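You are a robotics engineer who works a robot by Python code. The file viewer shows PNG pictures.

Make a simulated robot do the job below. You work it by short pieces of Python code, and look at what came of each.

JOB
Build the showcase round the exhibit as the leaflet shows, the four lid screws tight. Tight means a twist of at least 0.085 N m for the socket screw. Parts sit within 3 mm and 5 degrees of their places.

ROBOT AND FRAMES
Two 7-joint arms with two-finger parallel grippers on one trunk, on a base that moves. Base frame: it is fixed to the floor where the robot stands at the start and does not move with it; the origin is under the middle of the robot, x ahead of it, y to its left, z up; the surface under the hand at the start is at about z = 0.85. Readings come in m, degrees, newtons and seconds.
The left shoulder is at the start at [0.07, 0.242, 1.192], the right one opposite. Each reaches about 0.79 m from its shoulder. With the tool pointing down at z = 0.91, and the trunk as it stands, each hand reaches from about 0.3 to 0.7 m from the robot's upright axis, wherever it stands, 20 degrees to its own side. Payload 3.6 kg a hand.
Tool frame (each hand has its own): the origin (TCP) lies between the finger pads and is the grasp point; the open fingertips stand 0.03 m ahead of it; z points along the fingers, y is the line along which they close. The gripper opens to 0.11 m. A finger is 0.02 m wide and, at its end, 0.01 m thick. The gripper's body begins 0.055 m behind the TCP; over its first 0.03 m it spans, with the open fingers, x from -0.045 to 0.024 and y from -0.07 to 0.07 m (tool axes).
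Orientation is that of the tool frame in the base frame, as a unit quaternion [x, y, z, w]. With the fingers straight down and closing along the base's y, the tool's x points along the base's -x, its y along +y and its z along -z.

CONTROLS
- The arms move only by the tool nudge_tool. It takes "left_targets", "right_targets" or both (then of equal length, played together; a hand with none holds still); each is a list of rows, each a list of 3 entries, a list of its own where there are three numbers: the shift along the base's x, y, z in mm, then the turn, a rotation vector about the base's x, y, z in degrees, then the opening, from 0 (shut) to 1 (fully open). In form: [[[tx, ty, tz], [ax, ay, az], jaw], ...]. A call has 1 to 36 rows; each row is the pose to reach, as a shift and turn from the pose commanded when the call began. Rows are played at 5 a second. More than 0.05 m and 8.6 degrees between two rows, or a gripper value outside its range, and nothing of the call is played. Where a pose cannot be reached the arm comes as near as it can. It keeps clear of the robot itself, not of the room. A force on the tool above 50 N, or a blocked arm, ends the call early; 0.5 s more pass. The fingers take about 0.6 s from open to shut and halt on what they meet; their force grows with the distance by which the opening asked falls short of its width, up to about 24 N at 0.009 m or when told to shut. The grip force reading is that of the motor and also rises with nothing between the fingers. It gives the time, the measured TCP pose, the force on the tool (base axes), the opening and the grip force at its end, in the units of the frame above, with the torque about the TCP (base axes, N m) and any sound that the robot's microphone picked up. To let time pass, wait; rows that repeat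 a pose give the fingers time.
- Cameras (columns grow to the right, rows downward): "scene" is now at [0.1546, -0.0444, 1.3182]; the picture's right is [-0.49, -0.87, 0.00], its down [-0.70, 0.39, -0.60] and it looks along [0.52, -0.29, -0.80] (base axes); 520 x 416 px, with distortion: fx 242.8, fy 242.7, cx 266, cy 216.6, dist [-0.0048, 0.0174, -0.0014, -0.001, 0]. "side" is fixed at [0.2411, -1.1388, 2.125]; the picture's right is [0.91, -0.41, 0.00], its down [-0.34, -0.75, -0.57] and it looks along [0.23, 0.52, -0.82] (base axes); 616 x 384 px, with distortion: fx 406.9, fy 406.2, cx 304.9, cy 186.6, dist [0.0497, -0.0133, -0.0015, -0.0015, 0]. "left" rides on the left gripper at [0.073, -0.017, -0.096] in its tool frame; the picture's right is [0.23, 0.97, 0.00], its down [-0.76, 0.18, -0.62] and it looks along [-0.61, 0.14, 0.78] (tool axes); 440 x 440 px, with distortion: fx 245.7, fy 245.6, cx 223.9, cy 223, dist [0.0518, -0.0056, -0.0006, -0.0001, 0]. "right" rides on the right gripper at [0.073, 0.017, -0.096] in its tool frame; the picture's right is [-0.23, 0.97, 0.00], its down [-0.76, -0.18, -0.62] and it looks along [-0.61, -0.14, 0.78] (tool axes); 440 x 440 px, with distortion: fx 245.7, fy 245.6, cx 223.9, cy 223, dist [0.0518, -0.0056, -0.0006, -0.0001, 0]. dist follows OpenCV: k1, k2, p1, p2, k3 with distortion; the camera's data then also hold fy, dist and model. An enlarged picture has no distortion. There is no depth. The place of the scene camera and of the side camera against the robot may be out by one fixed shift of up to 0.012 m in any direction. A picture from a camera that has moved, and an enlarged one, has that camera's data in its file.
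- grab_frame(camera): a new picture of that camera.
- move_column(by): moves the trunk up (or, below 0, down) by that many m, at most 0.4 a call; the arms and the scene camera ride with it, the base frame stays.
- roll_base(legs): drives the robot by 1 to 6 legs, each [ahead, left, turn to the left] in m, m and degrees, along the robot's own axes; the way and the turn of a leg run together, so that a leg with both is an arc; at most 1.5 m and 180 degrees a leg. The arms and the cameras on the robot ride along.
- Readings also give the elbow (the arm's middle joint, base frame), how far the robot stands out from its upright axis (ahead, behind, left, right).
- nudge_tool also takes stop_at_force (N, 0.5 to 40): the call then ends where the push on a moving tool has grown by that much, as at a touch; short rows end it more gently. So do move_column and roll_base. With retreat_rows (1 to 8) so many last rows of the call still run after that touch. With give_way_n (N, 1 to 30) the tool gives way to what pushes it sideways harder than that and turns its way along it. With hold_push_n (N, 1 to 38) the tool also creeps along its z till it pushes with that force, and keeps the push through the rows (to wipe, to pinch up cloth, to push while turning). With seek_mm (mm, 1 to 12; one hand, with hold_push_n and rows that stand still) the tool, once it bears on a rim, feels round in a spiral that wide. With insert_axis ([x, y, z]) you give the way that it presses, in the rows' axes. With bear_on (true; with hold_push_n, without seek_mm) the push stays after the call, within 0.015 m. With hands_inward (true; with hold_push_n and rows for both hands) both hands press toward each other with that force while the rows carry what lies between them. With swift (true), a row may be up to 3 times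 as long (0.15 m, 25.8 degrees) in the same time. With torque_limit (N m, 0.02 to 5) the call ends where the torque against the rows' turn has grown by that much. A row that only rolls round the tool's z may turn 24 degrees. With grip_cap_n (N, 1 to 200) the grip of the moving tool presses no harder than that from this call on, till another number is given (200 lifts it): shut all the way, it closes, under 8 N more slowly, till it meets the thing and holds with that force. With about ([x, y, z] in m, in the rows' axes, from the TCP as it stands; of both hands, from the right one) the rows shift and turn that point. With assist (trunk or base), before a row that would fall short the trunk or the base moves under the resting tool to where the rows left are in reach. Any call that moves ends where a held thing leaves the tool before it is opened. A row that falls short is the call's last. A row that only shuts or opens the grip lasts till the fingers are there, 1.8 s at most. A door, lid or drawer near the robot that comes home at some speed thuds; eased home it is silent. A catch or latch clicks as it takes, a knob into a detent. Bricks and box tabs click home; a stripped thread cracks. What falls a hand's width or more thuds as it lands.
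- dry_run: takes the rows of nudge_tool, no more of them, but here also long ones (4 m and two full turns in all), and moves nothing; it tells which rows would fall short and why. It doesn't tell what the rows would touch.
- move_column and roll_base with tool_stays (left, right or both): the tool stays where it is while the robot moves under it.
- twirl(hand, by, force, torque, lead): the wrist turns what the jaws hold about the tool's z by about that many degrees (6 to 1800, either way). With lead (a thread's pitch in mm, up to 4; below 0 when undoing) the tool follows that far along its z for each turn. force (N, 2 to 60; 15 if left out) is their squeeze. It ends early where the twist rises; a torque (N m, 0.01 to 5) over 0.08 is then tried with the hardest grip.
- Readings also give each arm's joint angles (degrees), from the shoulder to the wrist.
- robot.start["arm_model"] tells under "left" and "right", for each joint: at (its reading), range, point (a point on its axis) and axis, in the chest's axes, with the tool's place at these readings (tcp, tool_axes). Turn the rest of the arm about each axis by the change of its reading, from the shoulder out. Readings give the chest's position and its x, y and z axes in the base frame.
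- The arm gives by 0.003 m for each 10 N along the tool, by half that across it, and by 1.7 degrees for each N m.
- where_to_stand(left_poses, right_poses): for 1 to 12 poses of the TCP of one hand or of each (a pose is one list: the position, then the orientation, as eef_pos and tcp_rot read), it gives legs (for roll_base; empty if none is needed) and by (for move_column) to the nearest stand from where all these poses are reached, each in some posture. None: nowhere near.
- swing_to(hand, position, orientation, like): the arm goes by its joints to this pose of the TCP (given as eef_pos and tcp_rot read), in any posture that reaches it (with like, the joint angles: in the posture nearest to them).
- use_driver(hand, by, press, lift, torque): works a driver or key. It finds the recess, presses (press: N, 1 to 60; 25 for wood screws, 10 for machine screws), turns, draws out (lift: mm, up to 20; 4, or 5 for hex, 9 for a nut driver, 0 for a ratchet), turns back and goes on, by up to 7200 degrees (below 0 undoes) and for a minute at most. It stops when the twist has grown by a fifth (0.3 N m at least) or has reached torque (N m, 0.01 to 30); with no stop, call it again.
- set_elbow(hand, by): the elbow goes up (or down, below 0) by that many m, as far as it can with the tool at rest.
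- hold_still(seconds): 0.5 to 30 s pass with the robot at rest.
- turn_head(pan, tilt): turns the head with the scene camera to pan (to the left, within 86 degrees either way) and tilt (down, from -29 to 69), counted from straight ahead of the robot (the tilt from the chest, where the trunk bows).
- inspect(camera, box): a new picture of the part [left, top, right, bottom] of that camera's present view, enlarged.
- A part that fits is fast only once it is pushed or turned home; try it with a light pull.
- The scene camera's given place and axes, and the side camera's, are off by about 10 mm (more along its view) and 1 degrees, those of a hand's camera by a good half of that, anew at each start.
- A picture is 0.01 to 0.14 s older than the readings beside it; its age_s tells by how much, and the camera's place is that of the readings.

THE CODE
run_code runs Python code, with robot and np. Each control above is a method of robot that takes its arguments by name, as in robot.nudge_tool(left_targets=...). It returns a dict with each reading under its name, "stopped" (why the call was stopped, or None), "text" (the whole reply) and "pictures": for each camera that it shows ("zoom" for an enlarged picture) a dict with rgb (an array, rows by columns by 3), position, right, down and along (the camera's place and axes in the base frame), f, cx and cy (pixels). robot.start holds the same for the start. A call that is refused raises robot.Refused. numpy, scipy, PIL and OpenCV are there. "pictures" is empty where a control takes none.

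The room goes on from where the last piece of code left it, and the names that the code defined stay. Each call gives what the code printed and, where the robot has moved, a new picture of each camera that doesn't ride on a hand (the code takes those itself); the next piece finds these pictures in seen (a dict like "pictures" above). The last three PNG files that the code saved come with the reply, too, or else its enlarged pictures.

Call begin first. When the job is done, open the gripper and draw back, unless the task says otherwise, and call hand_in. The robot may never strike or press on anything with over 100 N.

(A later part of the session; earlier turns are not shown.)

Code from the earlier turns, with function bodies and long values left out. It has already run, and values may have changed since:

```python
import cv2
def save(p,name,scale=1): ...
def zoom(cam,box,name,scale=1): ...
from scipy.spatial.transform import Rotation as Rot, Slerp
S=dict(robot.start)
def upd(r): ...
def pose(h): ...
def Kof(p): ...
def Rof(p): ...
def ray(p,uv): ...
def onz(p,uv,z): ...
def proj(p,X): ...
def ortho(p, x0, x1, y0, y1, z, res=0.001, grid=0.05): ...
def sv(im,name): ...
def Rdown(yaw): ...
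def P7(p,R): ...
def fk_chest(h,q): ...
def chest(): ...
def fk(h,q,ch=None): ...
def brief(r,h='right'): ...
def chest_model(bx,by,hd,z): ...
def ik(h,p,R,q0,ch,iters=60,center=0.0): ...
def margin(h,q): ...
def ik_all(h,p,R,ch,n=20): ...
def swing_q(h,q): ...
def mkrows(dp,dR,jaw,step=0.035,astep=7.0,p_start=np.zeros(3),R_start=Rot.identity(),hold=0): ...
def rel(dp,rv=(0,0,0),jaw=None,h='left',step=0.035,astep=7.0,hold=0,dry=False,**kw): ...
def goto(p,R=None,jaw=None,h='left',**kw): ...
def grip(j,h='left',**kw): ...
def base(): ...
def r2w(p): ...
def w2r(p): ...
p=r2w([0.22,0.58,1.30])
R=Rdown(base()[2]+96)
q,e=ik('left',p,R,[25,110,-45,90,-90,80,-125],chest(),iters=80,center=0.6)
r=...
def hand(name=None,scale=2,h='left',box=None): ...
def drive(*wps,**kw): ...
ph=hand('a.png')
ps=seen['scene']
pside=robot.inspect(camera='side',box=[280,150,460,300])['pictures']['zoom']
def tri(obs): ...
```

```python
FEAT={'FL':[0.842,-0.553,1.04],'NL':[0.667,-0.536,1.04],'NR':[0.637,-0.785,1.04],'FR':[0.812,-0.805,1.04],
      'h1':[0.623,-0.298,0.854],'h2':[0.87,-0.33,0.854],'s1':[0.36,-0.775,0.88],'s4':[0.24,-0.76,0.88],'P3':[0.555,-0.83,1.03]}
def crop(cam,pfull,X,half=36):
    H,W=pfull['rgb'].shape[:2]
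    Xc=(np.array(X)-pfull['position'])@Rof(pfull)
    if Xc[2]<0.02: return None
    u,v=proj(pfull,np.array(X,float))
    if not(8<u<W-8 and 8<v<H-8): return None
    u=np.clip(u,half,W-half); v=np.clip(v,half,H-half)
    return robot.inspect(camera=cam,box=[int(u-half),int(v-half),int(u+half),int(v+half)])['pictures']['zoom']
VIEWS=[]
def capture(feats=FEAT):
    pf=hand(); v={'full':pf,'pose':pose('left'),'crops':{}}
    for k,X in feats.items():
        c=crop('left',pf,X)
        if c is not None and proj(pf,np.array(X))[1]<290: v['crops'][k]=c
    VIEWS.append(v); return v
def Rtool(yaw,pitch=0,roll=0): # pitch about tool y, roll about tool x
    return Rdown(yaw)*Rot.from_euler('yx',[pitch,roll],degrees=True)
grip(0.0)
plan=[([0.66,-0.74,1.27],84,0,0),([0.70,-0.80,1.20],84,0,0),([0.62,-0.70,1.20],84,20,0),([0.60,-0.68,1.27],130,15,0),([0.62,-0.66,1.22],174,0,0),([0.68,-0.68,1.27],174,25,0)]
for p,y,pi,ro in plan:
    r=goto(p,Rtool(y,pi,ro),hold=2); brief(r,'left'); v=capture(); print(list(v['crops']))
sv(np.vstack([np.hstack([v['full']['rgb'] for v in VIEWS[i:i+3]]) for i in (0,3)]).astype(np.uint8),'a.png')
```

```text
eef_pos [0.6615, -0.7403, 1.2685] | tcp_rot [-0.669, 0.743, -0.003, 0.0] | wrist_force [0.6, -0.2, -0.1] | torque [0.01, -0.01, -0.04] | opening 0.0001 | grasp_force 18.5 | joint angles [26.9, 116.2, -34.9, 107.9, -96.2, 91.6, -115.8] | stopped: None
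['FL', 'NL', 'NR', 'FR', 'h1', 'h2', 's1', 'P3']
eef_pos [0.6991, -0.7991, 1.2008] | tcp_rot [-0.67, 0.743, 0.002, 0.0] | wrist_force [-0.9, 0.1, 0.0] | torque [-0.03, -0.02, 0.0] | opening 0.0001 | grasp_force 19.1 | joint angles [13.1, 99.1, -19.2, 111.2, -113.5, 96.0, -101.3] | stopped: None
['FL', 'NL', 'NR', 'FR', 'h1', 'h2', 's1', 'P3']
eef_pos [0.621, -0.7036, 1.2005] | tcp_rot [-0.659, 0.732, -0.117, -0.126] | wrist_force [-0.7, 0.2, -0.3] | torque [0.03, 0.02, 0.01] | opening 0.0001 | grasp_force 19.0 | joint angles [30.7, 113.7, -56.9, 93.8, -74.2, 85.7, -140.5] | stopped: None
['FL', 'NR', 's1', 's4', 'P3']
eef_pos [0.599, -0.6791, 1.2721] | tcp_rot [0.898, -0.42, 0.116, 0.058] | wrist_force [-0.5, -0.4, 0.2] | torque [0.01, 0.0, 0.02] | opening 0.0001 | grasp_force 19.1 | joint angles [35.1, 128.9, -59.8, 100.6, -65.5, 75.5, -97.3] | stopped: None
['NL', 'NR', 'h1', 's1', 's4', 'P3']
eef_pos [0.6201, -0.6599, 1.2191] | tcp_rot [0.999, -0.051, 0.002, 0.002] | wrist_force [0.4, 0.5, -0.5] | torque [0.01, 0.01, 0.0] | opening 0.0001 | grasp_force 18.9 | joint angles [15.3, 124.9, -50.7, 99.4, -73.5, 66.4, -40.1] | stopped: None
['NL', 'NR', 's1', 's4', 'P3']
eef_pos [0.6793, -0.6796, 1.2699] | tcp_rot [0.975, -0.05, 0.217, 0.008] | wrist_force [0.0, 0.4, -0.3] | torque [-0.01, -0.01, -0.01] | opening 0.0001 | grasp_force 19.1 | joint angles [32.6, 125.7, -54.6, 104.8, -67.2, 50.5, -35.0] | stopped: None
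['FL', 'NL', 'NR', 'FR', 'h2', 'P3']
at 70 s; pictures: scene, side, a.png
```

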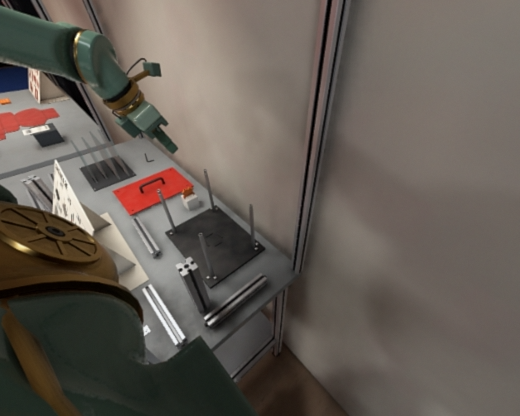

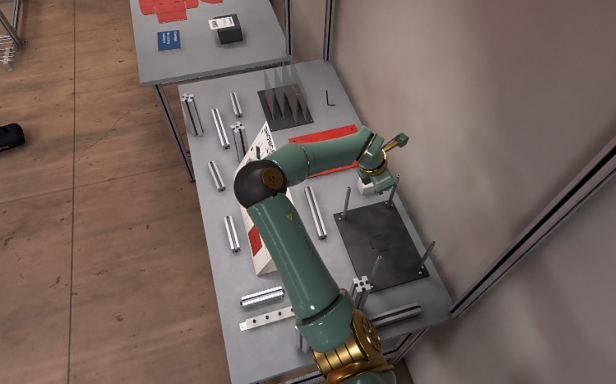

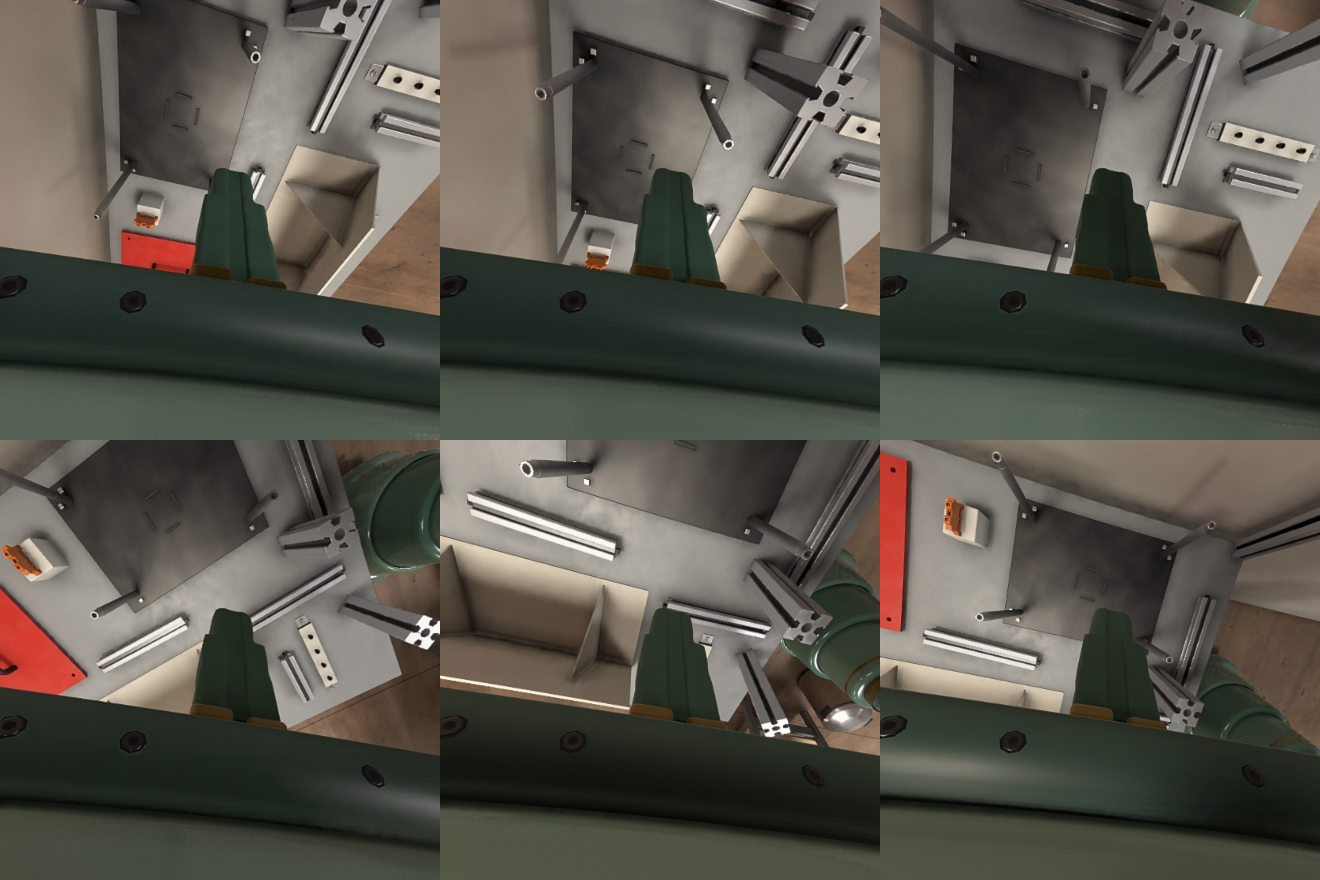

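```python
plan=[([0.70,-0.66,1.15],174,25,0),([0.70,-0.66,1.20],220,15,0),([0.70,-0.66,1.22],264,15,0),([0.72,-0.70,1.14],264,10,0),([0.70,-0.68,1.2],174,10,0),([0.72,-0.66,1.14],84,10,0),([0.72,-0.76,1.14],84,10,0),([0.68,-0.70,1.26],60,15,0)]
for p,y,pi,ro in plan:
    r=goto(p,Rtool(y,pi,ro),hold=2); brief(r,'left'); v=capture(); print(list(v['crops']))
keys=['FL','NL','NR','FR','P3','h1','h2']
def montage(views,keys,sz=110):
    M=np.zeros((len(keys)*sz,len(views)*sz,3),np.uint8)
    for j,v in enumerate(views):
        for i,k in enumerate(keys):
            if k in v['crops']:
                c=v['crops'][k]; u,w=proj(c,np.array(FEAT[k])); im=np.ascontiguousarray(c['rgb']).astype(np.uint8)
                im=cv2.getRectSubPix(im,(220,220),(float(u),float(w)))
                M[i*sz:(i+1)*sz,j*sz:(j+1)*sz]=cv2.resize(im,(sz,sz),interpolation=cv2.INTER_AREA)
    return M
sv(montage(VIEWS,keys),'a.png')
```

```text
eef_pos [0.6996, -0.6613, 1.1503] | tcp_rot [0.975, -0.051, 0.214, 0.011] | wrist_force [-0.1, 0.5, -0.3] | torque [0.04, 0.01, 0.02] | opening 0.0001 | grasp_force 19.3 | joint angles [28.0, 110.3, -61.7, 96.1, -70.4, 37.7, -33.0] | stopped: None
['NL', 'NR', 'FR']
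eef_pos [0.6995, -0.6586, 1.1985] | tcp_rot [0.932, 0.337, 0.123, -0.044] | wrist_force [0.0, -0.5, 0.8] | torque [-0.03, 0.02, 0.0] | opening 0.0001 | grasp_force 18.6 | joint angles [6.8, 118.8, -39.0, 99.2, -87.4, 52.3, 28.1] | stopped: None
['NL', 'NR', 'FR']
eef_pos [0.7019, -0.6608, 1.2204] | tcp_rot [0.736, 0.664, 0.098, -0.086] | wrist_force [0.4, -0.4, 0.0] | torque [-0.01, 0.02, -0.04] | opening 0.0001 | grasp_force 19.4 | joint angles [-5.6, 123.8, -28.1, 96.8, -89.2, 63.3, 71.5] | stopped: None
['FL', 'NL', 'NR', 'FR', 's1', 'P3']
eef_pos [0.7183, -0.6982, 1.1419] | tcp_rot [0.739, 0.668, 0.063, -0.061] | wrist_force [-0.1, -0.7, -0.1] | torque [-0.03, 0.0, -0.01] | opening 0.0001 | grasp_force 18.5 | joint angles [-21.7, 115.9, -15.2, 95.5, -92.8, 60.0, 79.5] | stopped: None
['NR', 'FR', 'P3']
eef_pos [0.6997, -0.6804, 1.1973] | tcp_rot [0.994, -0.056, 0.089, 0.007] | wrist_force [-0.2, 0.0, 0.3] | torque [0.0, -0.01, 0.0] | opening 0.0001 | grasp_force 18.8 | joint angles [10.2, 115.1, -38.7, 95.3, -77.5, 60.4, -31.0] | stopped: None
['NL', 'NR', 'FR', 's1', 'P3']
eef_pos [0.7225, -0.6627, 1.1425] | tcp_rot [-0.667, 0.74, -0.058, -0.063] | wrist_force [-0.1, -0.1, -0.1] | torque [0.02, 0.01, 0.01] | opening 0.0001 | grasp_force 19.0 | joint angles [-33.5, 101.3, 7.6, 70.2, -85.3, 84.4, -137.8] | stopped: None
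['FL', 'NL', 'h2']
eef_pos [0.7208, -0.759, 1.1384] | tcp_rot [-0.668, 0.739, -0.059, -0.065] | wrist_force [-1.2, 0.5, 0.8] | torque [-0.01, 0.02, -0.04] | opening 0.0001 | grasp_force 19.0 | joint angles [-19.2, 97.1, 1.3, 92.6, -97.1, 83.2, -115.1] | stopped: None
['NR', 'FR']
eef_pos [0.678, -0.6996, 1.2609] | tcp_rot [-0.496, 0.859, -0.066, -0.113] | wrist_force [-0.8, 0.8, -1.1] | torque [0.02, 0.04, 0.0] | opening 0.0001 | grasp_force 19.0 | joint angles [3.8, 113.1, -22.3, 82.9, -84.0, 102.2, -164.2] | stopped: None
['FL', 'NL', 'NR', 'FR', 'h1', 's1']
at 86 s; pictures: scene, side, a.png
```

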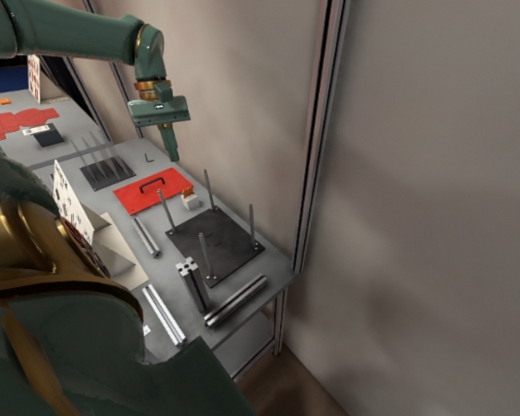

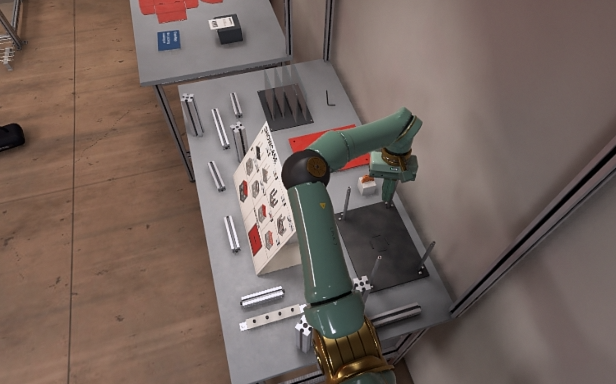

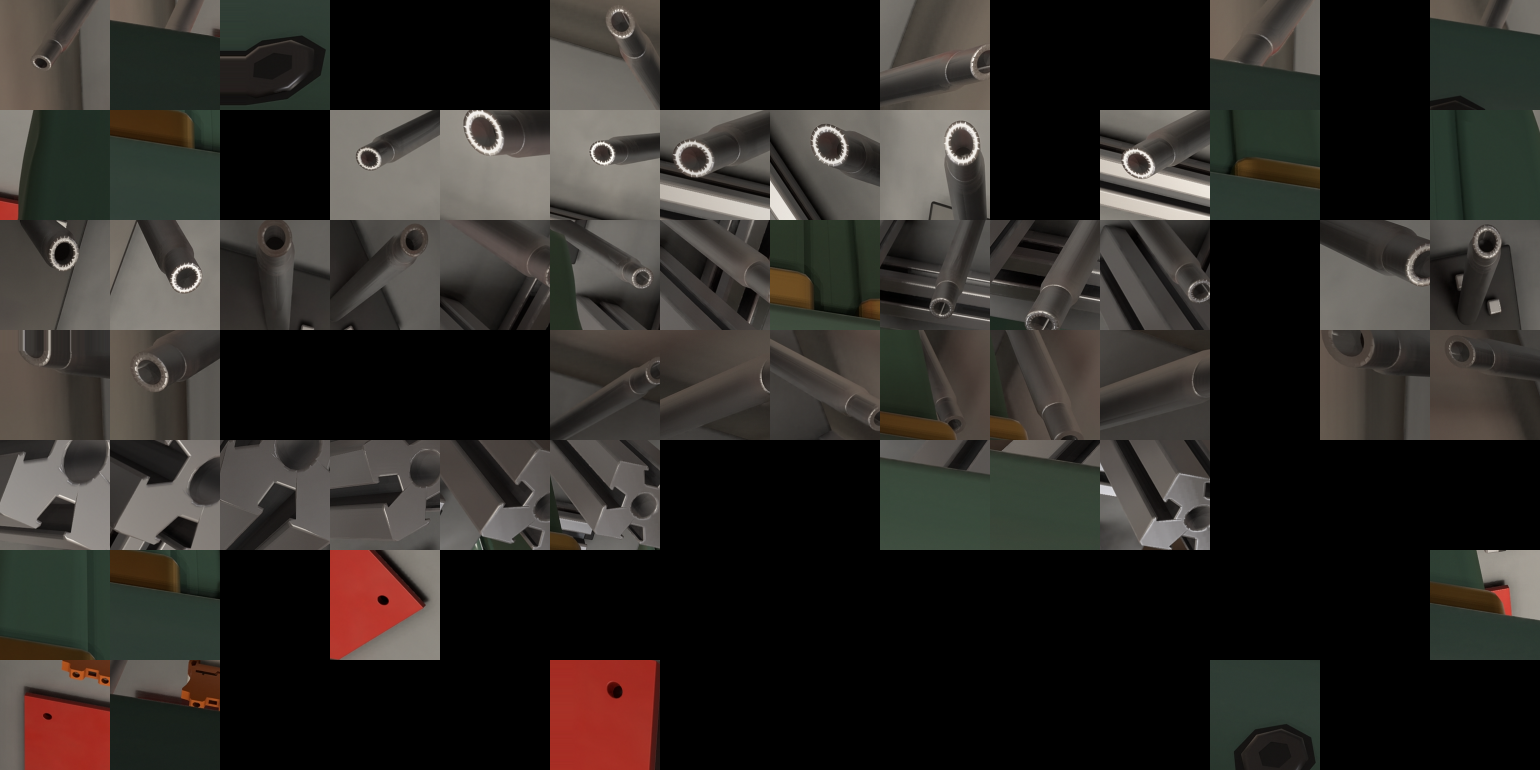

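```python
from scipy.optimize import least_squares
man={'FL':{0:(42,62),5:(70,23)},'NL':{3:(39,48),4:(44,22),5:(52,42),6:(33,48),7:(59,35),8:(81,33),10:(38,52)},
'NR':{0:(63,33),1:(76,57),2:(55,16),3:(84,20),5:(91,57),8:(60,86),9:(51,102),10:(99,70),13:(56,21)},
'FR':{1:(40,43),13:(30,22),8:(75,94)},'P3':{3:(95,27),5:(93,64),10:(97,77),0:(85,20)},'h2':{0:(47,56),5:(64,30)}}
OBS=[]
for k,d in man.items():
    for j,(a,b) in d.items():
        c=VIEWS[j]['crops'][k]; u,w=proj(c,np.array(FEAT[k])); OBS.append((k,j,c,np.array([u+(a-54.5)*2,w+(b-54.5)*2])))
CAL={'left':np.zeros(6)}
def fix(p,cal=None,h='left'):
    cal=CAL[h] if cal is None else cal
    R=Rof(p); q=dict(p); R2=R@Rot.from_rotvec(cal[3:]).as_matrix()
    q['position']=np.array(p['position'])+R@cal[:3]; q['right'],q['down'],q['along']=R2.T; return q
def solve(OBS,F0):
    ks=sorted(set(o[0] for o in OBS)); js=sorted(set(o[1] for o in OBS))
    def res(x):
        cal=x[:6]; X=x[6:6+3*len(ks)].reshape(-1,3); D=x[6+3*len(ks):].reshape(-1,6); r=[]
        for k,j,c,uv in OBS:
            q=fix(c,cal+D[js.index(j)]); r+=list((proj(q,X[ks.index(k)])-uv)/c['f']/0.001)
        r+=list((D/np.array([0.0005]*3+[0.002]*3)).ravel()); r+=list(cal/np.array([0.006]*3+[0.012]*3))
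        return np.array(r)
    x0=np.r_[np.zeros(6),np.ravel([F0[k] for k in ks]),np.zeros(6*len(js))]
    s=least_squares(res,x0,x_scale=0.001); x=s.x
    cov=np.linalg.inv(s.jac.T@s.jac); sd=np.sqrt(np.diag(cov))
    print('cal mm',x[:3]*1000,'deg',np.degrees(x[3:6]),'sd',sd[:3]*1000,np.degrees(sd[3:6]),'chi2',2*s.cost,'dof',2*len(OBS)-3*len(ks))
    F={k:x[6+3*i:9+3*i] for i,k in enumerate(ks)}
    for i,k in enumerate(ks): print(k,F[k],sd[6+3*i:9+3*i]*1000)
    D=x[6+3*len(ks):].reshape(-1,6); print('view noise',D.std(0)*1000)
    return x[:6],F
cal,F=solve(OBS,FEAT); CAL['left']=cal
def montage2(views,keys,F,sz=110,src=110):
    M=np.zeros((len(keys)*sz,len(views)*sz,3),np.uint8)
    for j,v in enumerate(views):
        for i,k in enumerate(keys):
            if k in v['crops']:
                c=v['crops'][k]; u,w=proj(fix(c),np.array(F[k])); im=np.ascontiguousarray(c['rgb']).astype(np.uint8)
                if 0<u<im.shape[1] and 0<w<im.shape[0]:
                    im=cv2.resize(cv2.getRectSubPix(im,(src,src),(float(u),float(w))),(sz,sz)); im=np.clip(im*1.5,0,255).astype(np.uint8); im[sz//2-1:sz//2+1,sz//2-1:sz//2+1]=(255,0,0)
                    M[i*sz:(i+1)*sz,j*sz:(j+1)*sz]=im
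    return M
sv(montage2(VIEWS,['FL','NL','NR','FR','P3'],F),'a.png')
```

```text
cal mm [-0.5971  2.5403  5.3652] deg [ 0.366  -0.6868 -0.0977] sd [0.7958 1.0773 1.5226] [0.1704 0.1734 0.2099] chi2 24.11862006971329 dof 36
FL [ 0.8412 -0.5621  1.0604] [1.3891 1.3008 2.8076]
FR [ 0.8095 -0.8102  1.0612] [0.8446 0.8081 1.7209]
NL [ 0.6726 -0.5405  1.0612] [0.6405 0.8248 2.3245]
NR [ 0.6404 -0.789   1.0603] [0.506  0.5161 1.6285]
P3 [ 0.5605 -0.8333  1.0505] [0.825  0.8367 1.8544]
h2 [ 0.8797 -0.3344  0.8615] [3.8064 5.988  8.5968]
view noise [0.1493 0.2316 0.1914 0.9712 0.7173 0.6543]
at 86 s; pictures: a.png
```

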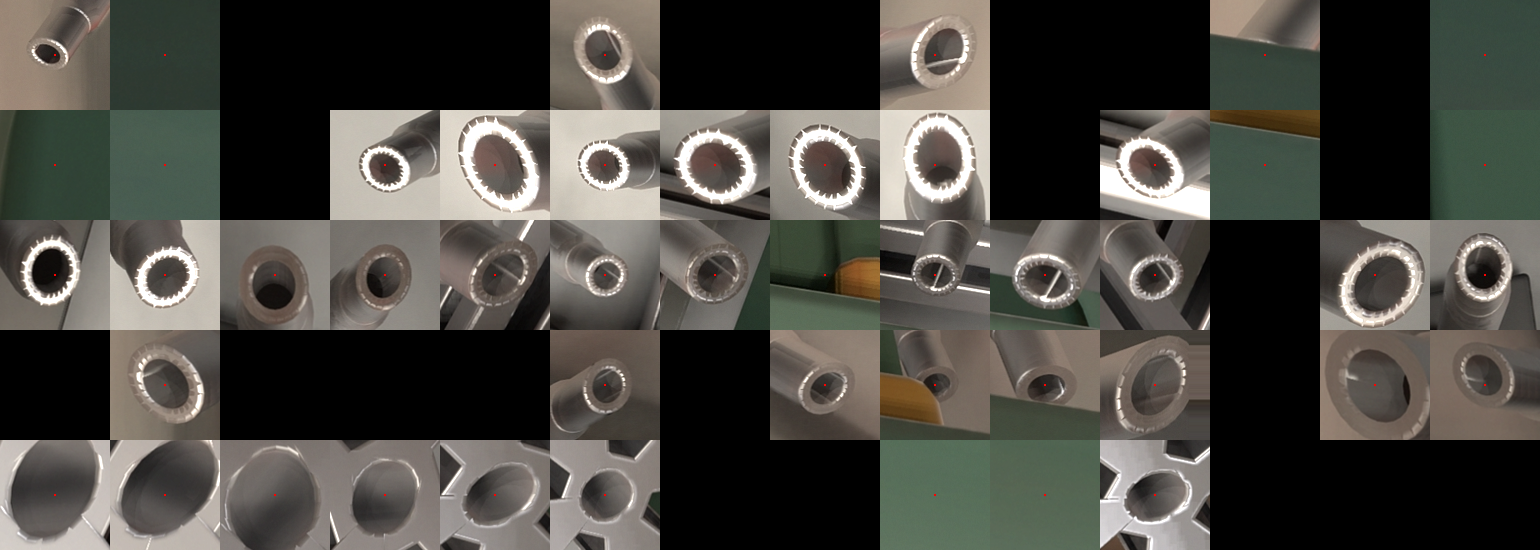

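```python
man2={'FL':{0:(48,53),5:(53,50),8:(64,51)},'NL':{3:(55,58),4:(59,54),5:(54,55),6:(56,57),7:(56,56),8:(59,47),10:(50,57)},
'NR':{0:(51,51),1:(57,58),3:(53,56),4:(59,55),5:(56,56),6:(54,54),8:(57,55),9:(56,57),10:(56,57),12:(60,68),13:(54,50)},
'FR':{1:(57,54),5:(56,55),7:(56,56),10:(53,55),12:(58,55),13:(55,50)},'P3':{3:(56,57),4:(61,54),5:(58,55),10:(58,56)}}
OBS2=[]
for k,d in man2.items():
    for j,(a,b) in d.items():
        c=VIEWS[j]['crops'][k]; u,w=proj(fix(c),F[k]); OBS2.append((k,j,c,np.array([u+(a-54.5),w+(b-54.5)])))
cal2,F2=solve(OBS2,F)
for a,b in [('FL','FR'),('NL','NR'),('FL','NL'),('FR','NR')]: d=F2[a]-F2[b]; print(a,b,np.linalg.norm(d),np.degrees(np.arctan2(d[1],d[0])))
CAL['left']=cal2
def t2w(x,h='left'):
    p,R=pose(h); return R.apply(x)+p
def w2t(x,h='left'):
    p,R=pose(h); return R.inv().apply(np.array(x)-p)
def mark(p,pts,scale=1,col=(255,0,0),lines=None,im=None,gain=1.0):
    if im is None:
        im=np.clip(np.asarray(p['rgb'])*gain,0,255).astype(np.uint8); im=cv2.resize(im,None,fx=scale,fy=scale,interpolation=cv2.INTER_CUBIC)
    if len(pts):
        uv=(proj(p,np.array(pts,float).reshape(-1,3))+0.5)*scale-0.5
        for u in uv:
            if np.abs(u).max()<5000: cv2.circle(im,(int(round(u[0]*16)),int(round(u[1]*16))),32,col,-1,cv2.LINE_AA,4)
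    for L in (lines or []):
        uv=(proj(p,np.array(L,float))+0.5)*scale-0.5
        if np.abs(uv).max()<20000: cv2.polylines(im,[np.round(uv*16).astype(np.int32)],False,col,1,cv2.LINE_AA,4)
    return im
c=hand(box=[185,150,275,240])
pts=t2w(np.array([[x,y,z] for x in (0.01,-0.01) for y in (-0.01,0,0.01) for z in (0.03,0.0)]))
im=mark(fix(c),pts,1.6,gain=1.8); im=mark(c,pts,1.6,col=(0,0,255),im=im); sv(im,'a.png')
```

```text
cal mm [-1.5384  1.5781  6.1408] deg [ 0.2503 -0.5383 -0.1181] sd [0.6276 0.9288 1.4927] [0.1427 0.141  0.1992] chi2 19.838575947332252 dof 47
FL [ 0.8412 -0.5618  1.0602] [1.1537 0.8832 2.2669]
FR [ 0.8097 -0.8102  1.0599] [0.6726 0.6975 1.6396]
NL [ 0.6722 -0.54    1.0594] [0.649  0.6961 2.0057]
NR [ 0.6407 -0.7886  1.0606] [0.4634 0.423  1.5696]
P3 [ 0.5608 -0.8339  1.0502] [0.8305 0.9379 2.0814]
view noise [0.1273 0.1852 0.2354 0.7897 0.7221 1.0051]
FL FR 0.2503150868668102 82.76506713830213
NL NR 0.25064288124793965 82.77961375173403
FL NL 0.17040547444757048 -7.372615713904174
FR NR 0.17034086729360226 -7.263356492462867
at 86 s; pictures: a.png
```

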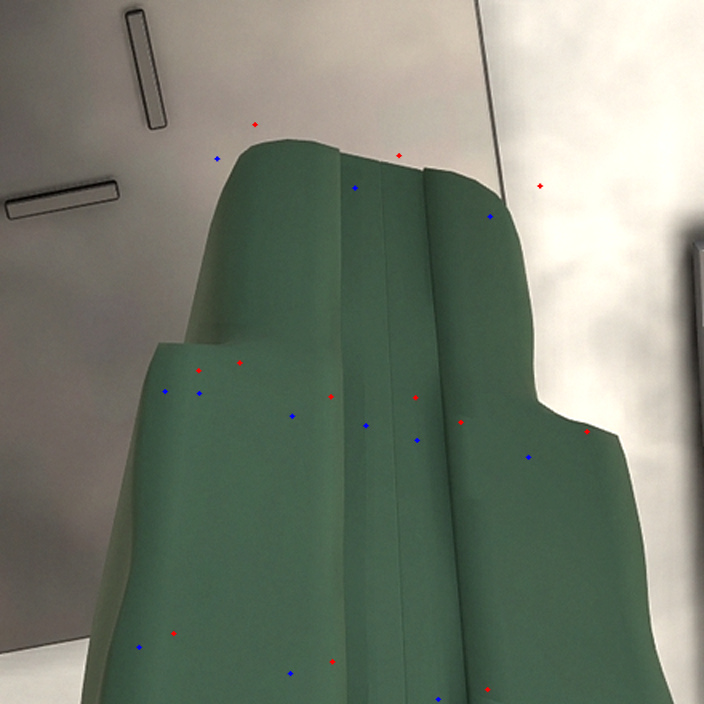

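```python
Ms=[(v['pose'][1].inv().apply(v['full']['position']-v['pose'][0]), v['pose'][1].inv()*Rot.from_matrix(Rof(v['full']))) for v in VIEWS]
Mt=np.mean([m[0] for m in Ms],0); MR=Rot.concatenate([m[1] for m in Ms]).mean()
print(Mt,np.std([m[0] for m in Ms],0),MR.as_matrix().T)
def toolcam(p):
    # the same picture with its camera given in the tool frame (nominal mount)
    q=dict(p); q['position']=Mt.copy(); q['right'],q['down'],q['along']=MR.as_matrix().T; return q
cf=toolcam(c); seam=(np.array([(381,162),(400,440),(412,700)])+0.5)/1.6-0.5
def solve2(OBS,F0):
    ks=['FL','FR','NL','NR','P3']; js=sorted(set(o[1] for o in OBS))
    def unpack(x):
        cx,cy,cz,th=x[6:10]; Rz=Rot.from_euler('z',th)
        X=list(Rz.apply([[.085,.125,0],[.085,-.125,0],[-.085,.125,0],[-.085,-.125,0]])+[cx,cy,cz])+[x[10:13]]
        return x[:6],X,x[13:].reshape(-1,6)
    def res(x):
        cal,X,D=unpack(x); r=[]
        for k,j,c,uv in OBS:
            q=fix(c,cal+D[js.index(j)]); r+=list((proj(q,X[ks.index(k)])-uv)/c['f']/0.001)
        r+=list((D/np.array([0.0004]*3+[0.0015]*3)).ravel()); r+=list(cal/np.array([0.006]*3+[0.012]*3))
        o,v=ray(fix(cf,cal),seam); Y=o+v*((0.01-o[0])/v[:,0])[:,None]
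        r+=list(Y[:,1]/0.0002)+[(Y[0,2]-0.03)/0.002]
        return np.array(r)
    x0=np.r_[np.zeros(6),0.741,-0.675,1.06,np.radians(-7.3),F0['P3'],np.zeros(6*len(js))]
    s=least_squares(res,x0,x_scale=0.001); x=s.x; sd=np.sqrt(np.diag(np.linalg.inv(s.jac.T@s.jac)))
    print('cal',x[:3]*1000,np.degrees(x[3:6]),'sd',sd[:3]*1000,np.degrees(sd[3:6]),'chi2',2*s.cost,s.fun[-4:])
    print('centre',x[6:9],np.degrees(x[9]),sd[6:10]*1000,'P3',x[10:13])
    return x
x=solve2(OBS2,F2); CAL['left']=x[:6]; CC=np.array([x[6],x[7],0]); TH=np.degrees(x[9]); ZTIP=x[8]
def c2w(p): return Rot.from_euler('z',TH,degrees=True).apply(p)+CC
def w2c(p): return Rot.from_euler('z',-TH,degrees=True).apply(np.array(p)-CC)
RODS={'FL':(.085,.125),'FR':(.085,-.125),'NL':(-.085,.125),'NR':(-.085,-.125)}
def orthoc(p,x0,x1,y0,y1,z,res=0.0005,grid=0.01,gain=1.0,frame=None,lab=1):
    # top view in the case frame (or frame=(centre,angle))
    c0,th=frame or (CC,TH); Rz=Rot.from_euler('z',-th,degrees=True)
    q=dict(p); q['position']=Rz.apply(np.array(p['position'])-[c0[0],c0[1],0])
    for k in('right','down','along'): q[k]=Rz.apply(np.array(p[k],float))
    q['rgb']=np.clip(np.asarray(p['rgb'])*gain,0,255)
    return ortho(q,x0,x1,y0,y1,z,res,grid)
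sv(orthoc(fix(VIEWS[1]['crops']['P3']),-0.19,-0.13,-0.21,-0.15,x[12],0.0001,0.01),'a.png')
sv(orthoc(fix(VIEWS[0]['full']),-0.2,0.2,-0.2,0.3,0.858,0.0005,0.05,gain=1.3),'b.png')
```

```text
[ 0.073  -0.0176 -0.0952] [0.0013 0.001  0.0006] [[ 0.2274  0.9738 -0.0004]
 [-0.7616  0.1775 -0.6232]
 [-0.6068  0.142   0.782 ]]
cal [-1.3159  1.9095  6.167 ] [ 0.2988 -0.5761 -0.0991] sd [0.2057 0.6381 1.0313] [0.0993 0.0833 0.1542] chi2 31.046730174144788 [-0.9459  0.5223  0.0534 -0.0846]
centre [ 0.7409 -0.6754  1.0607] -7.29311038767249 [0.1998 0.2482 1.1278 2.8547] P3 [ 0.5608 -0.8336  1.0505]
at 86 s; pictures: a.png, b.png
```

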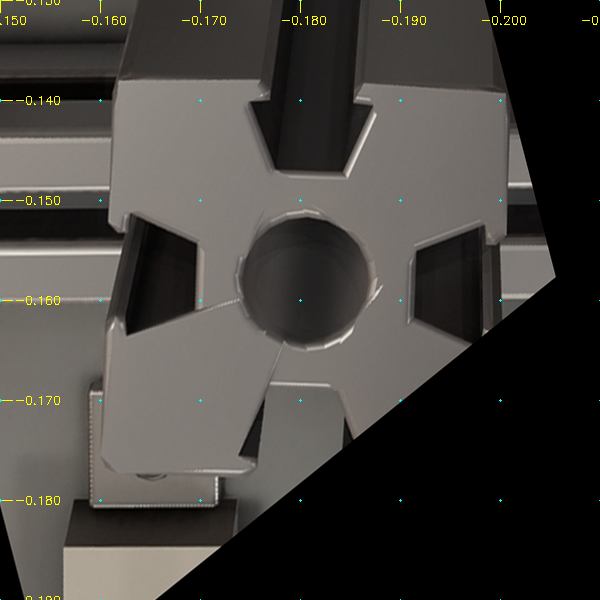

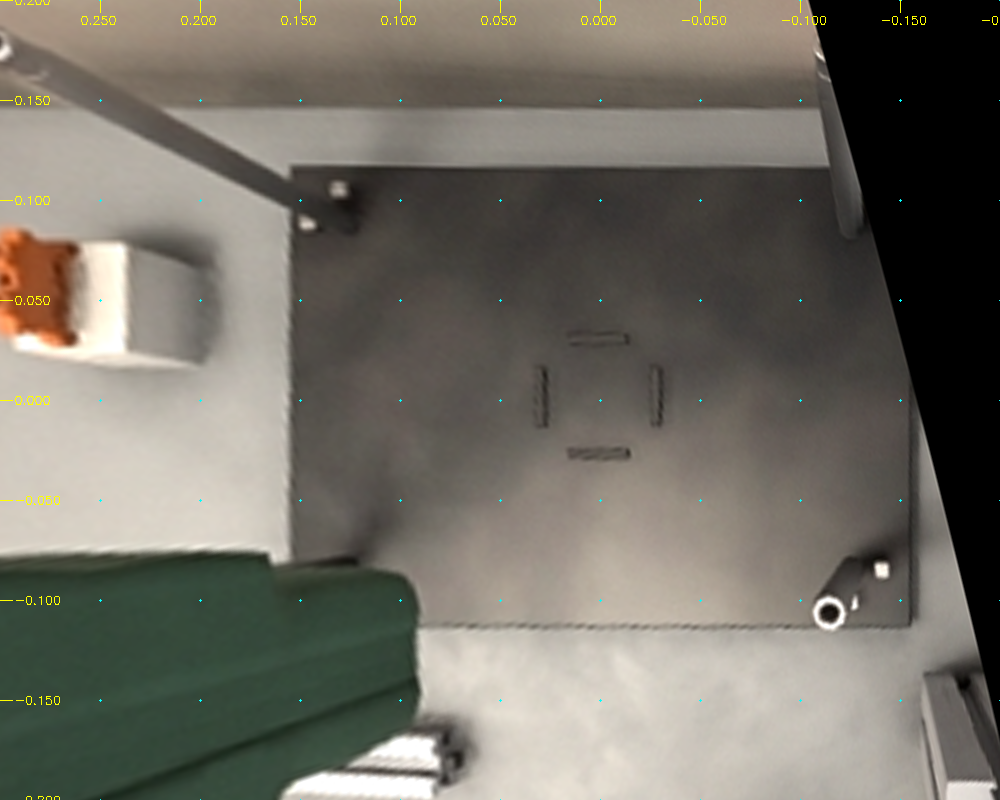

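```python
r=robot.grab_frame(camera='left'); print([k for k in r.keys()], r['text'][:300])
v=fix(VIEWS[5]['full'])
sv(orthoc(v,-0.1,0.4,-0.9,-0.2,0.0,0.001,0.05,gain=1.5),'a.png')
r=goto(c2w([0.0,0.0,1.2]),Rtool(TH+90),hold=2); brief(r,'left')
ps=robot.grab_frame(camera='scene')['pictures']['scene']
pz=crop('scene',ps,t2w([0,0,-0.07]),50)
L=[t2w(np.array([[0.024,-0.07,z],[0.024,0.07,z],[-0.045,0.07,z],[-0.045,-0.07,z],[0.024,-0.07,z]])) for z in (-0.055,-0.085)]
sv(mark(pz,t2w(np.array([[0,0,0.03],[0.073,-0.017,-0.096]])),1.7,lines=L,gain=1.3),'b.png')
ps=robot.grab_frame(camera='side')['pictures']['side']
pz=crop('side',ps,t2w([0,0,-0.07]),50)
sv(mark(pz,t2w(np.array([[0,0,0.03],[0.073,-0.017,-0.096]])),1.3,lines=L,gain=1.3),'c.png')
```

```text
['stopped', 'text', 'taken', 'pictures'] taken
eef_pos [0.7408, -0.6749, 1.1997] | tcp_rot [-0.661, 0.75, 0.0, -0.001] | wrist_force [-0.2, -0.2, 0.3] | torque [0.01, 0.01, -0.01] | opening 0.0001 | grasp_force 18.9 | joint angles [-18.8, 107.7, -2.1, 79.6, -92.9, 84.7, -127.5] | stopped: None
at 87 s; pictures: scene, side, a.png, b.png, c.png
```

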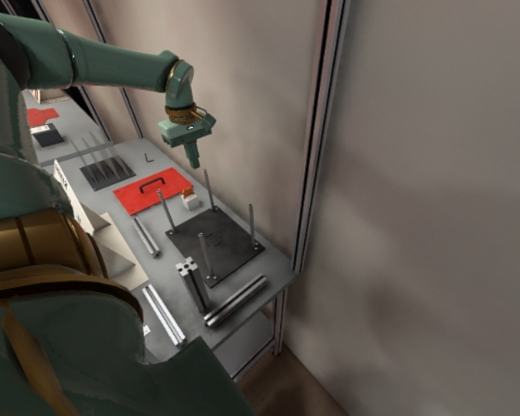

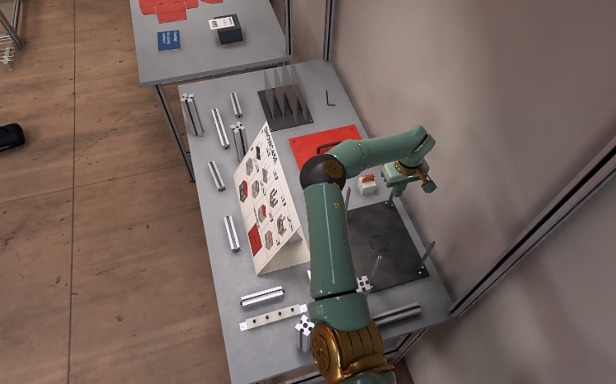

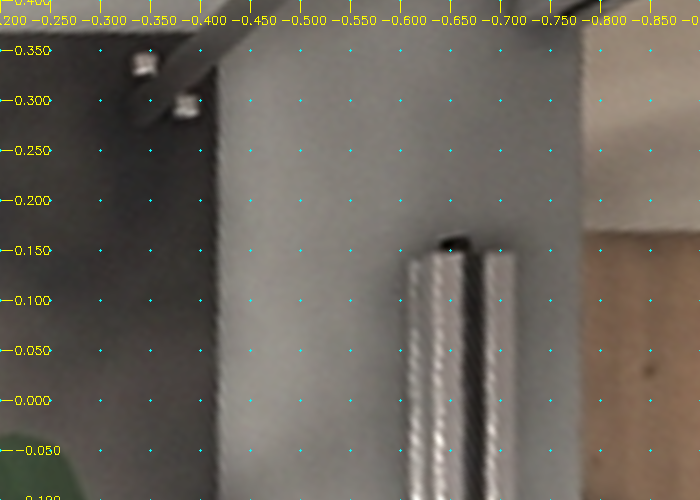

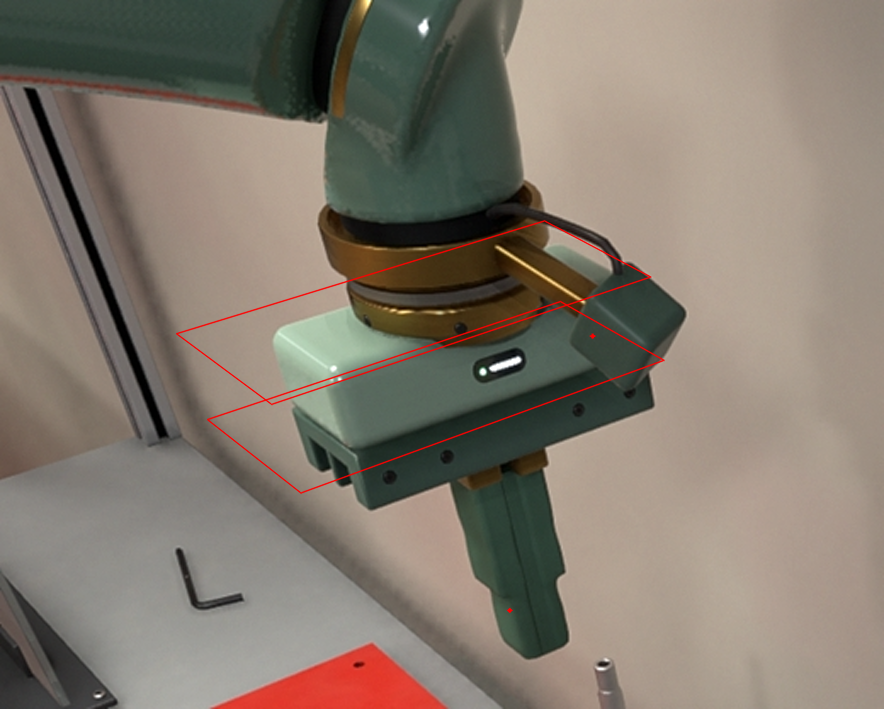

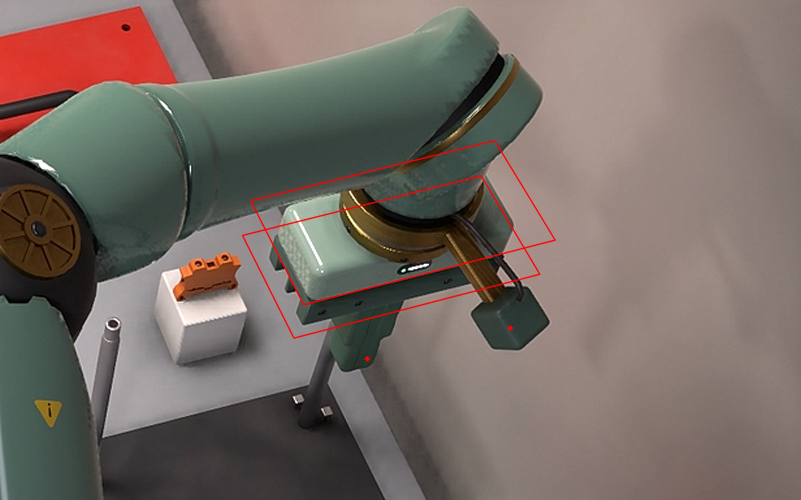

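```python
print('base in case frame',w2c([*base()[:2],0]))
v=fix(VIEWS[5]['full'])
print('table end',w2c(onz(v,(365,140),0.85)))
ps=robot.grab_frame(camera='scene')['pictures']['scene']
print('leg foot',w2c(onz(ps,(277,354),0.0)),'corner',w2c(onz(ps,(299,273),0.85)))
r=goto(c2w([-0.02,0.10,1.16]),Rtool(TH+135,0),hold=2); brief(r,'left')
pf=hand('a.png',1.5)
c=crop('left',pf,c2w([0.05,0.225,0.91]),45); save(c,'b.png',1.6)
c2=crop('scene',ps,c2w([0.05,0.225,0.90]),22); save(c2,'c.png',1.2)
```

```text
base in case frame [-0.3328 -0.6287  0.    ]
table end [ 0.085  -0.3177  0.85  ]
leg foot [ 0.0904 -0.2915  0.    ] corner [ 0.1242 -0.3191  0.85  ]
eef_pos [0.7328, -0.5732, 1.1603] | tcp_rot [0.897, -0.442, -0.001, 0.0] | wrist_force [0.2, 0.1, -0.2] | torque [0.02, -0.04, 0.01] | opening 0.0001 | grasp_force 19.3 | joint angles [-52.0, 109.3, 13.4, 48.4, -75.1, 82.0, -108.1] | stopped: None
at 89 s; pictures: scene, side, a.png, b.png, c.png
```

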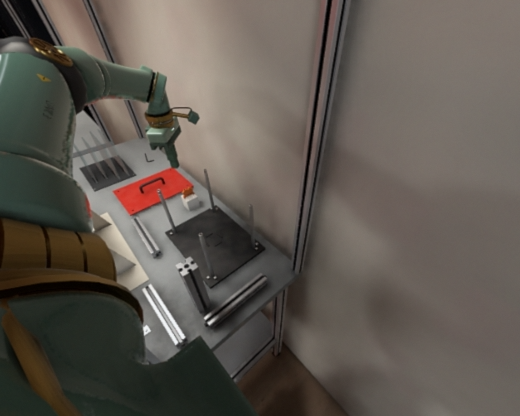

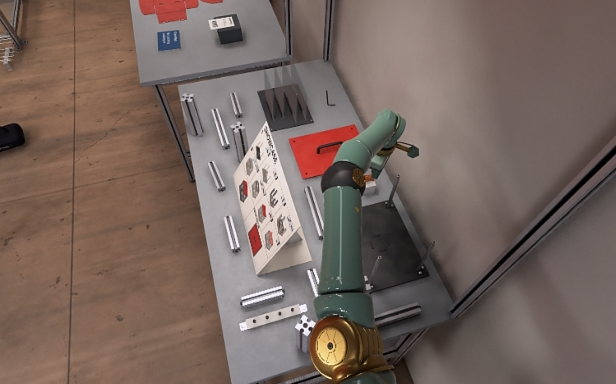

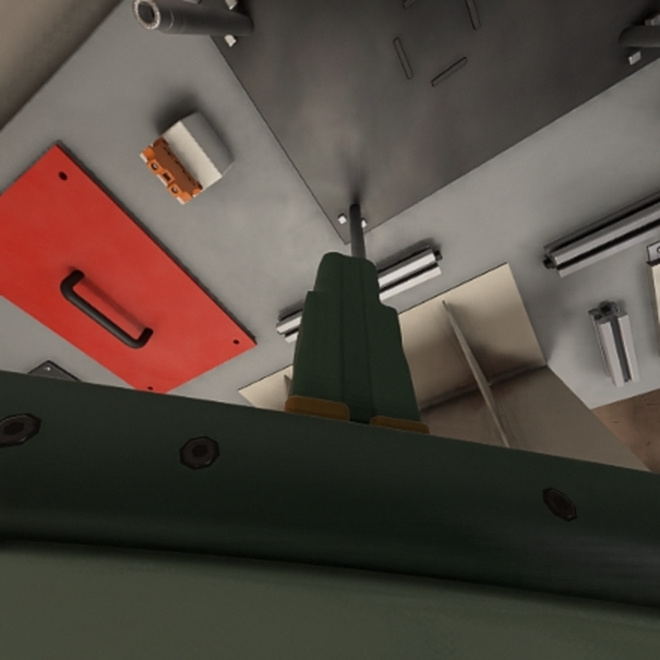

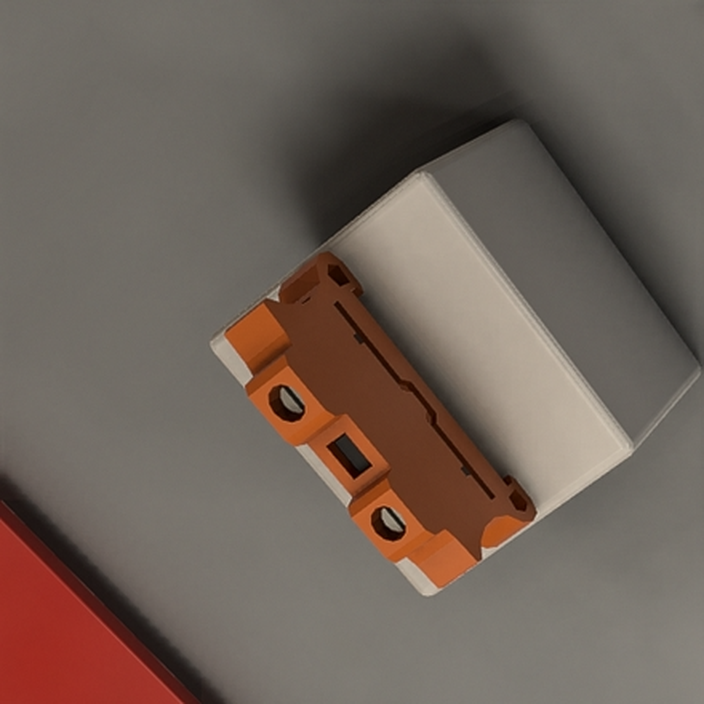

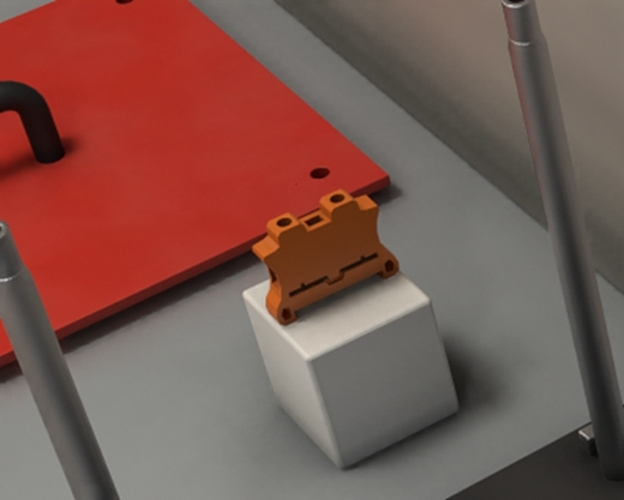

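```python
def settle(t=0.5): return upd(robot.hold_still(seconds=t))
r=goto(c2w([-0.1,0.0,1.22]),Rtool(TH+90,0)); 
r=goto(c2w([-0.30,-0.04,1.20]),Rtool(TH+90,10),hold=2); brief(r,'left')
pf=hand('a.png',1.5); A=fix(pf)
c=crop('left',pf,[0.36,-0.70,0.87],36); save(c,'b.png',1.6); A1=fix(c)
c=crop('left',pf,[0.32,-0.77,0.88],40); save(c,'c.png',1.6); A2=fix(c)
print('leaflet top',w2c(tri([(fix(ph),(642/2,389/2)),(seen['side'],(299,229))])[0]))
```

```text
eef_pos [0.4378, -0.6762, 1.2032] | tcp_rot [-0.656, 0.749, -0.06, -0.065] | wrist_force [0.1, 0.3, -0.4] | torque [0.02, -0.01, -0.01] | opening 0.0001 | grasp_force 18.6 | joint angles [41.8, 140.6, -87.0, 112.8, -69.8, 66.4, -153.4] | stopped: None
leaflet top [-0.2921  0.0149  1.0982]
at 94 s; pictures: scene, side, a.png, b.png, c.png
```

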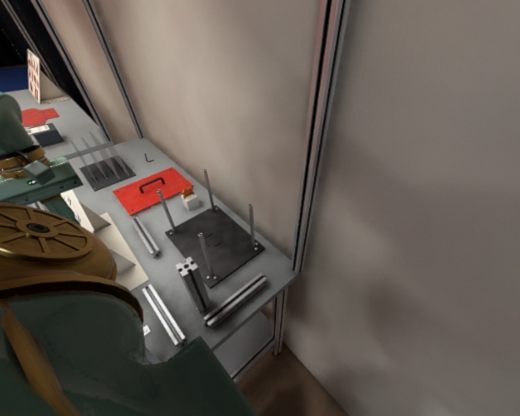

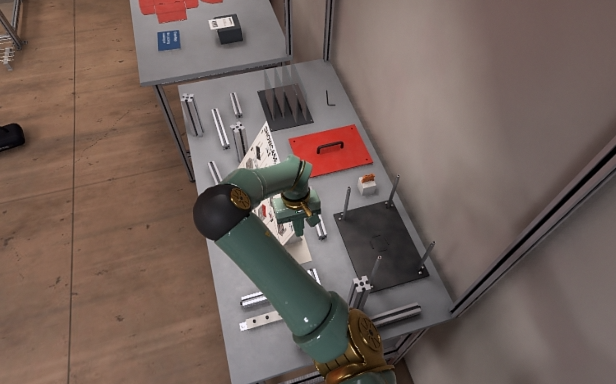

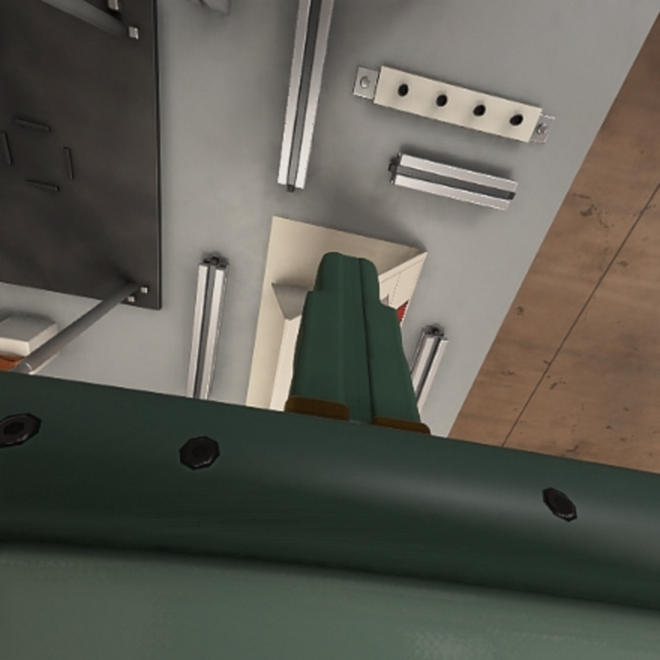

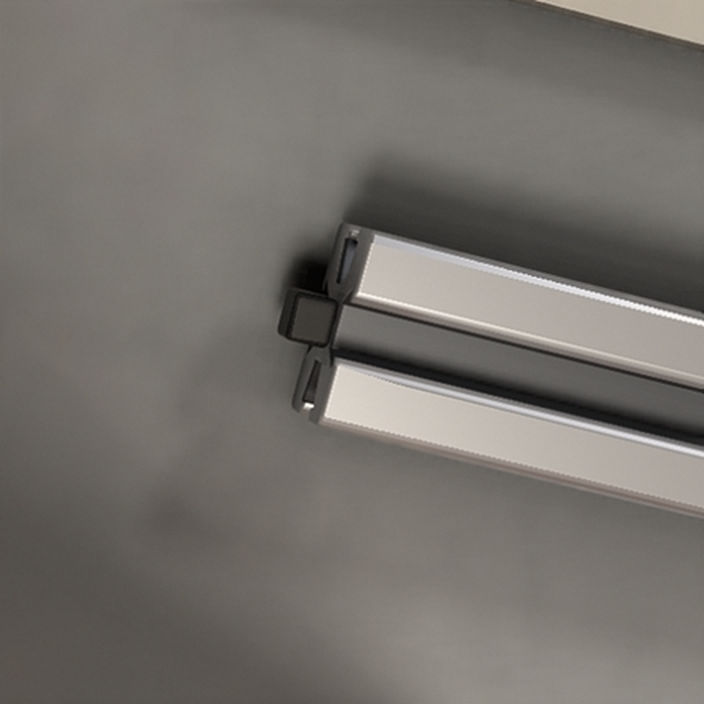

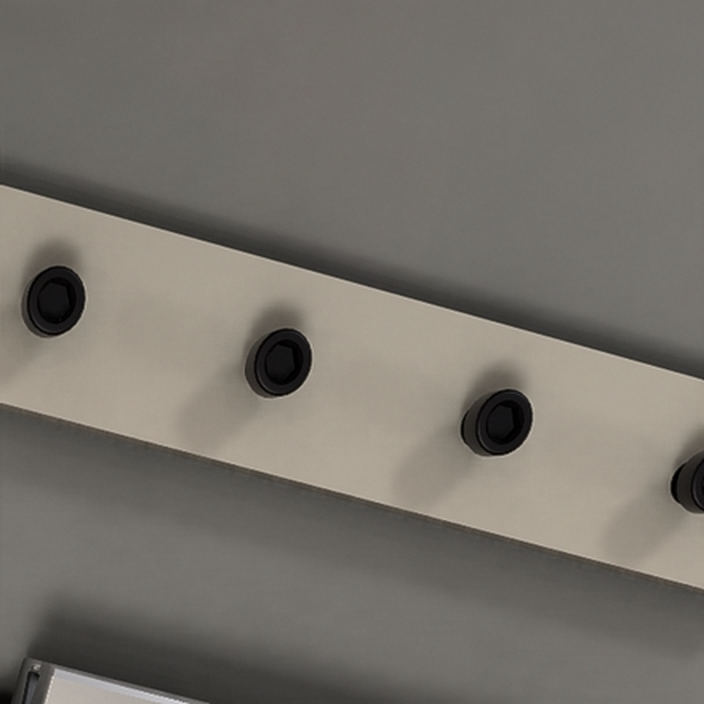

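```python
sv(orthoc(A,-0.55,-0.1,-0.25,0.3,0.88,0.0005,0.05),'a.png')
X=w2c([0.36,-0.70,0.87]); print(X)
sv(orthoc(A1,-0.42,-0.36,-0.11,-0.05,0.88,0.0001,0.01,gain=1.4),'b.png')
print(onz(A2,np.array([(56,299),(282,361),(505,421)])/1.6,0.885))
print(w2c(onz(A2,np.array([(27,299),(86,299)])/1.6,0.885)))
```

```text
[-0.3747 -0.0728  0.87  ]
[[ 0.3783 -0.7681  0.885 ]
 [ 0.3401 -0.7631  0.885 ]
 [ 0.3014 -0.7582  0.885 ]]
[[-0.3433 -0.137   0.885 ]
 [-0.3526 -0.1391  0.885 ]]
at 94 s; pictures: a.png, b.png
```

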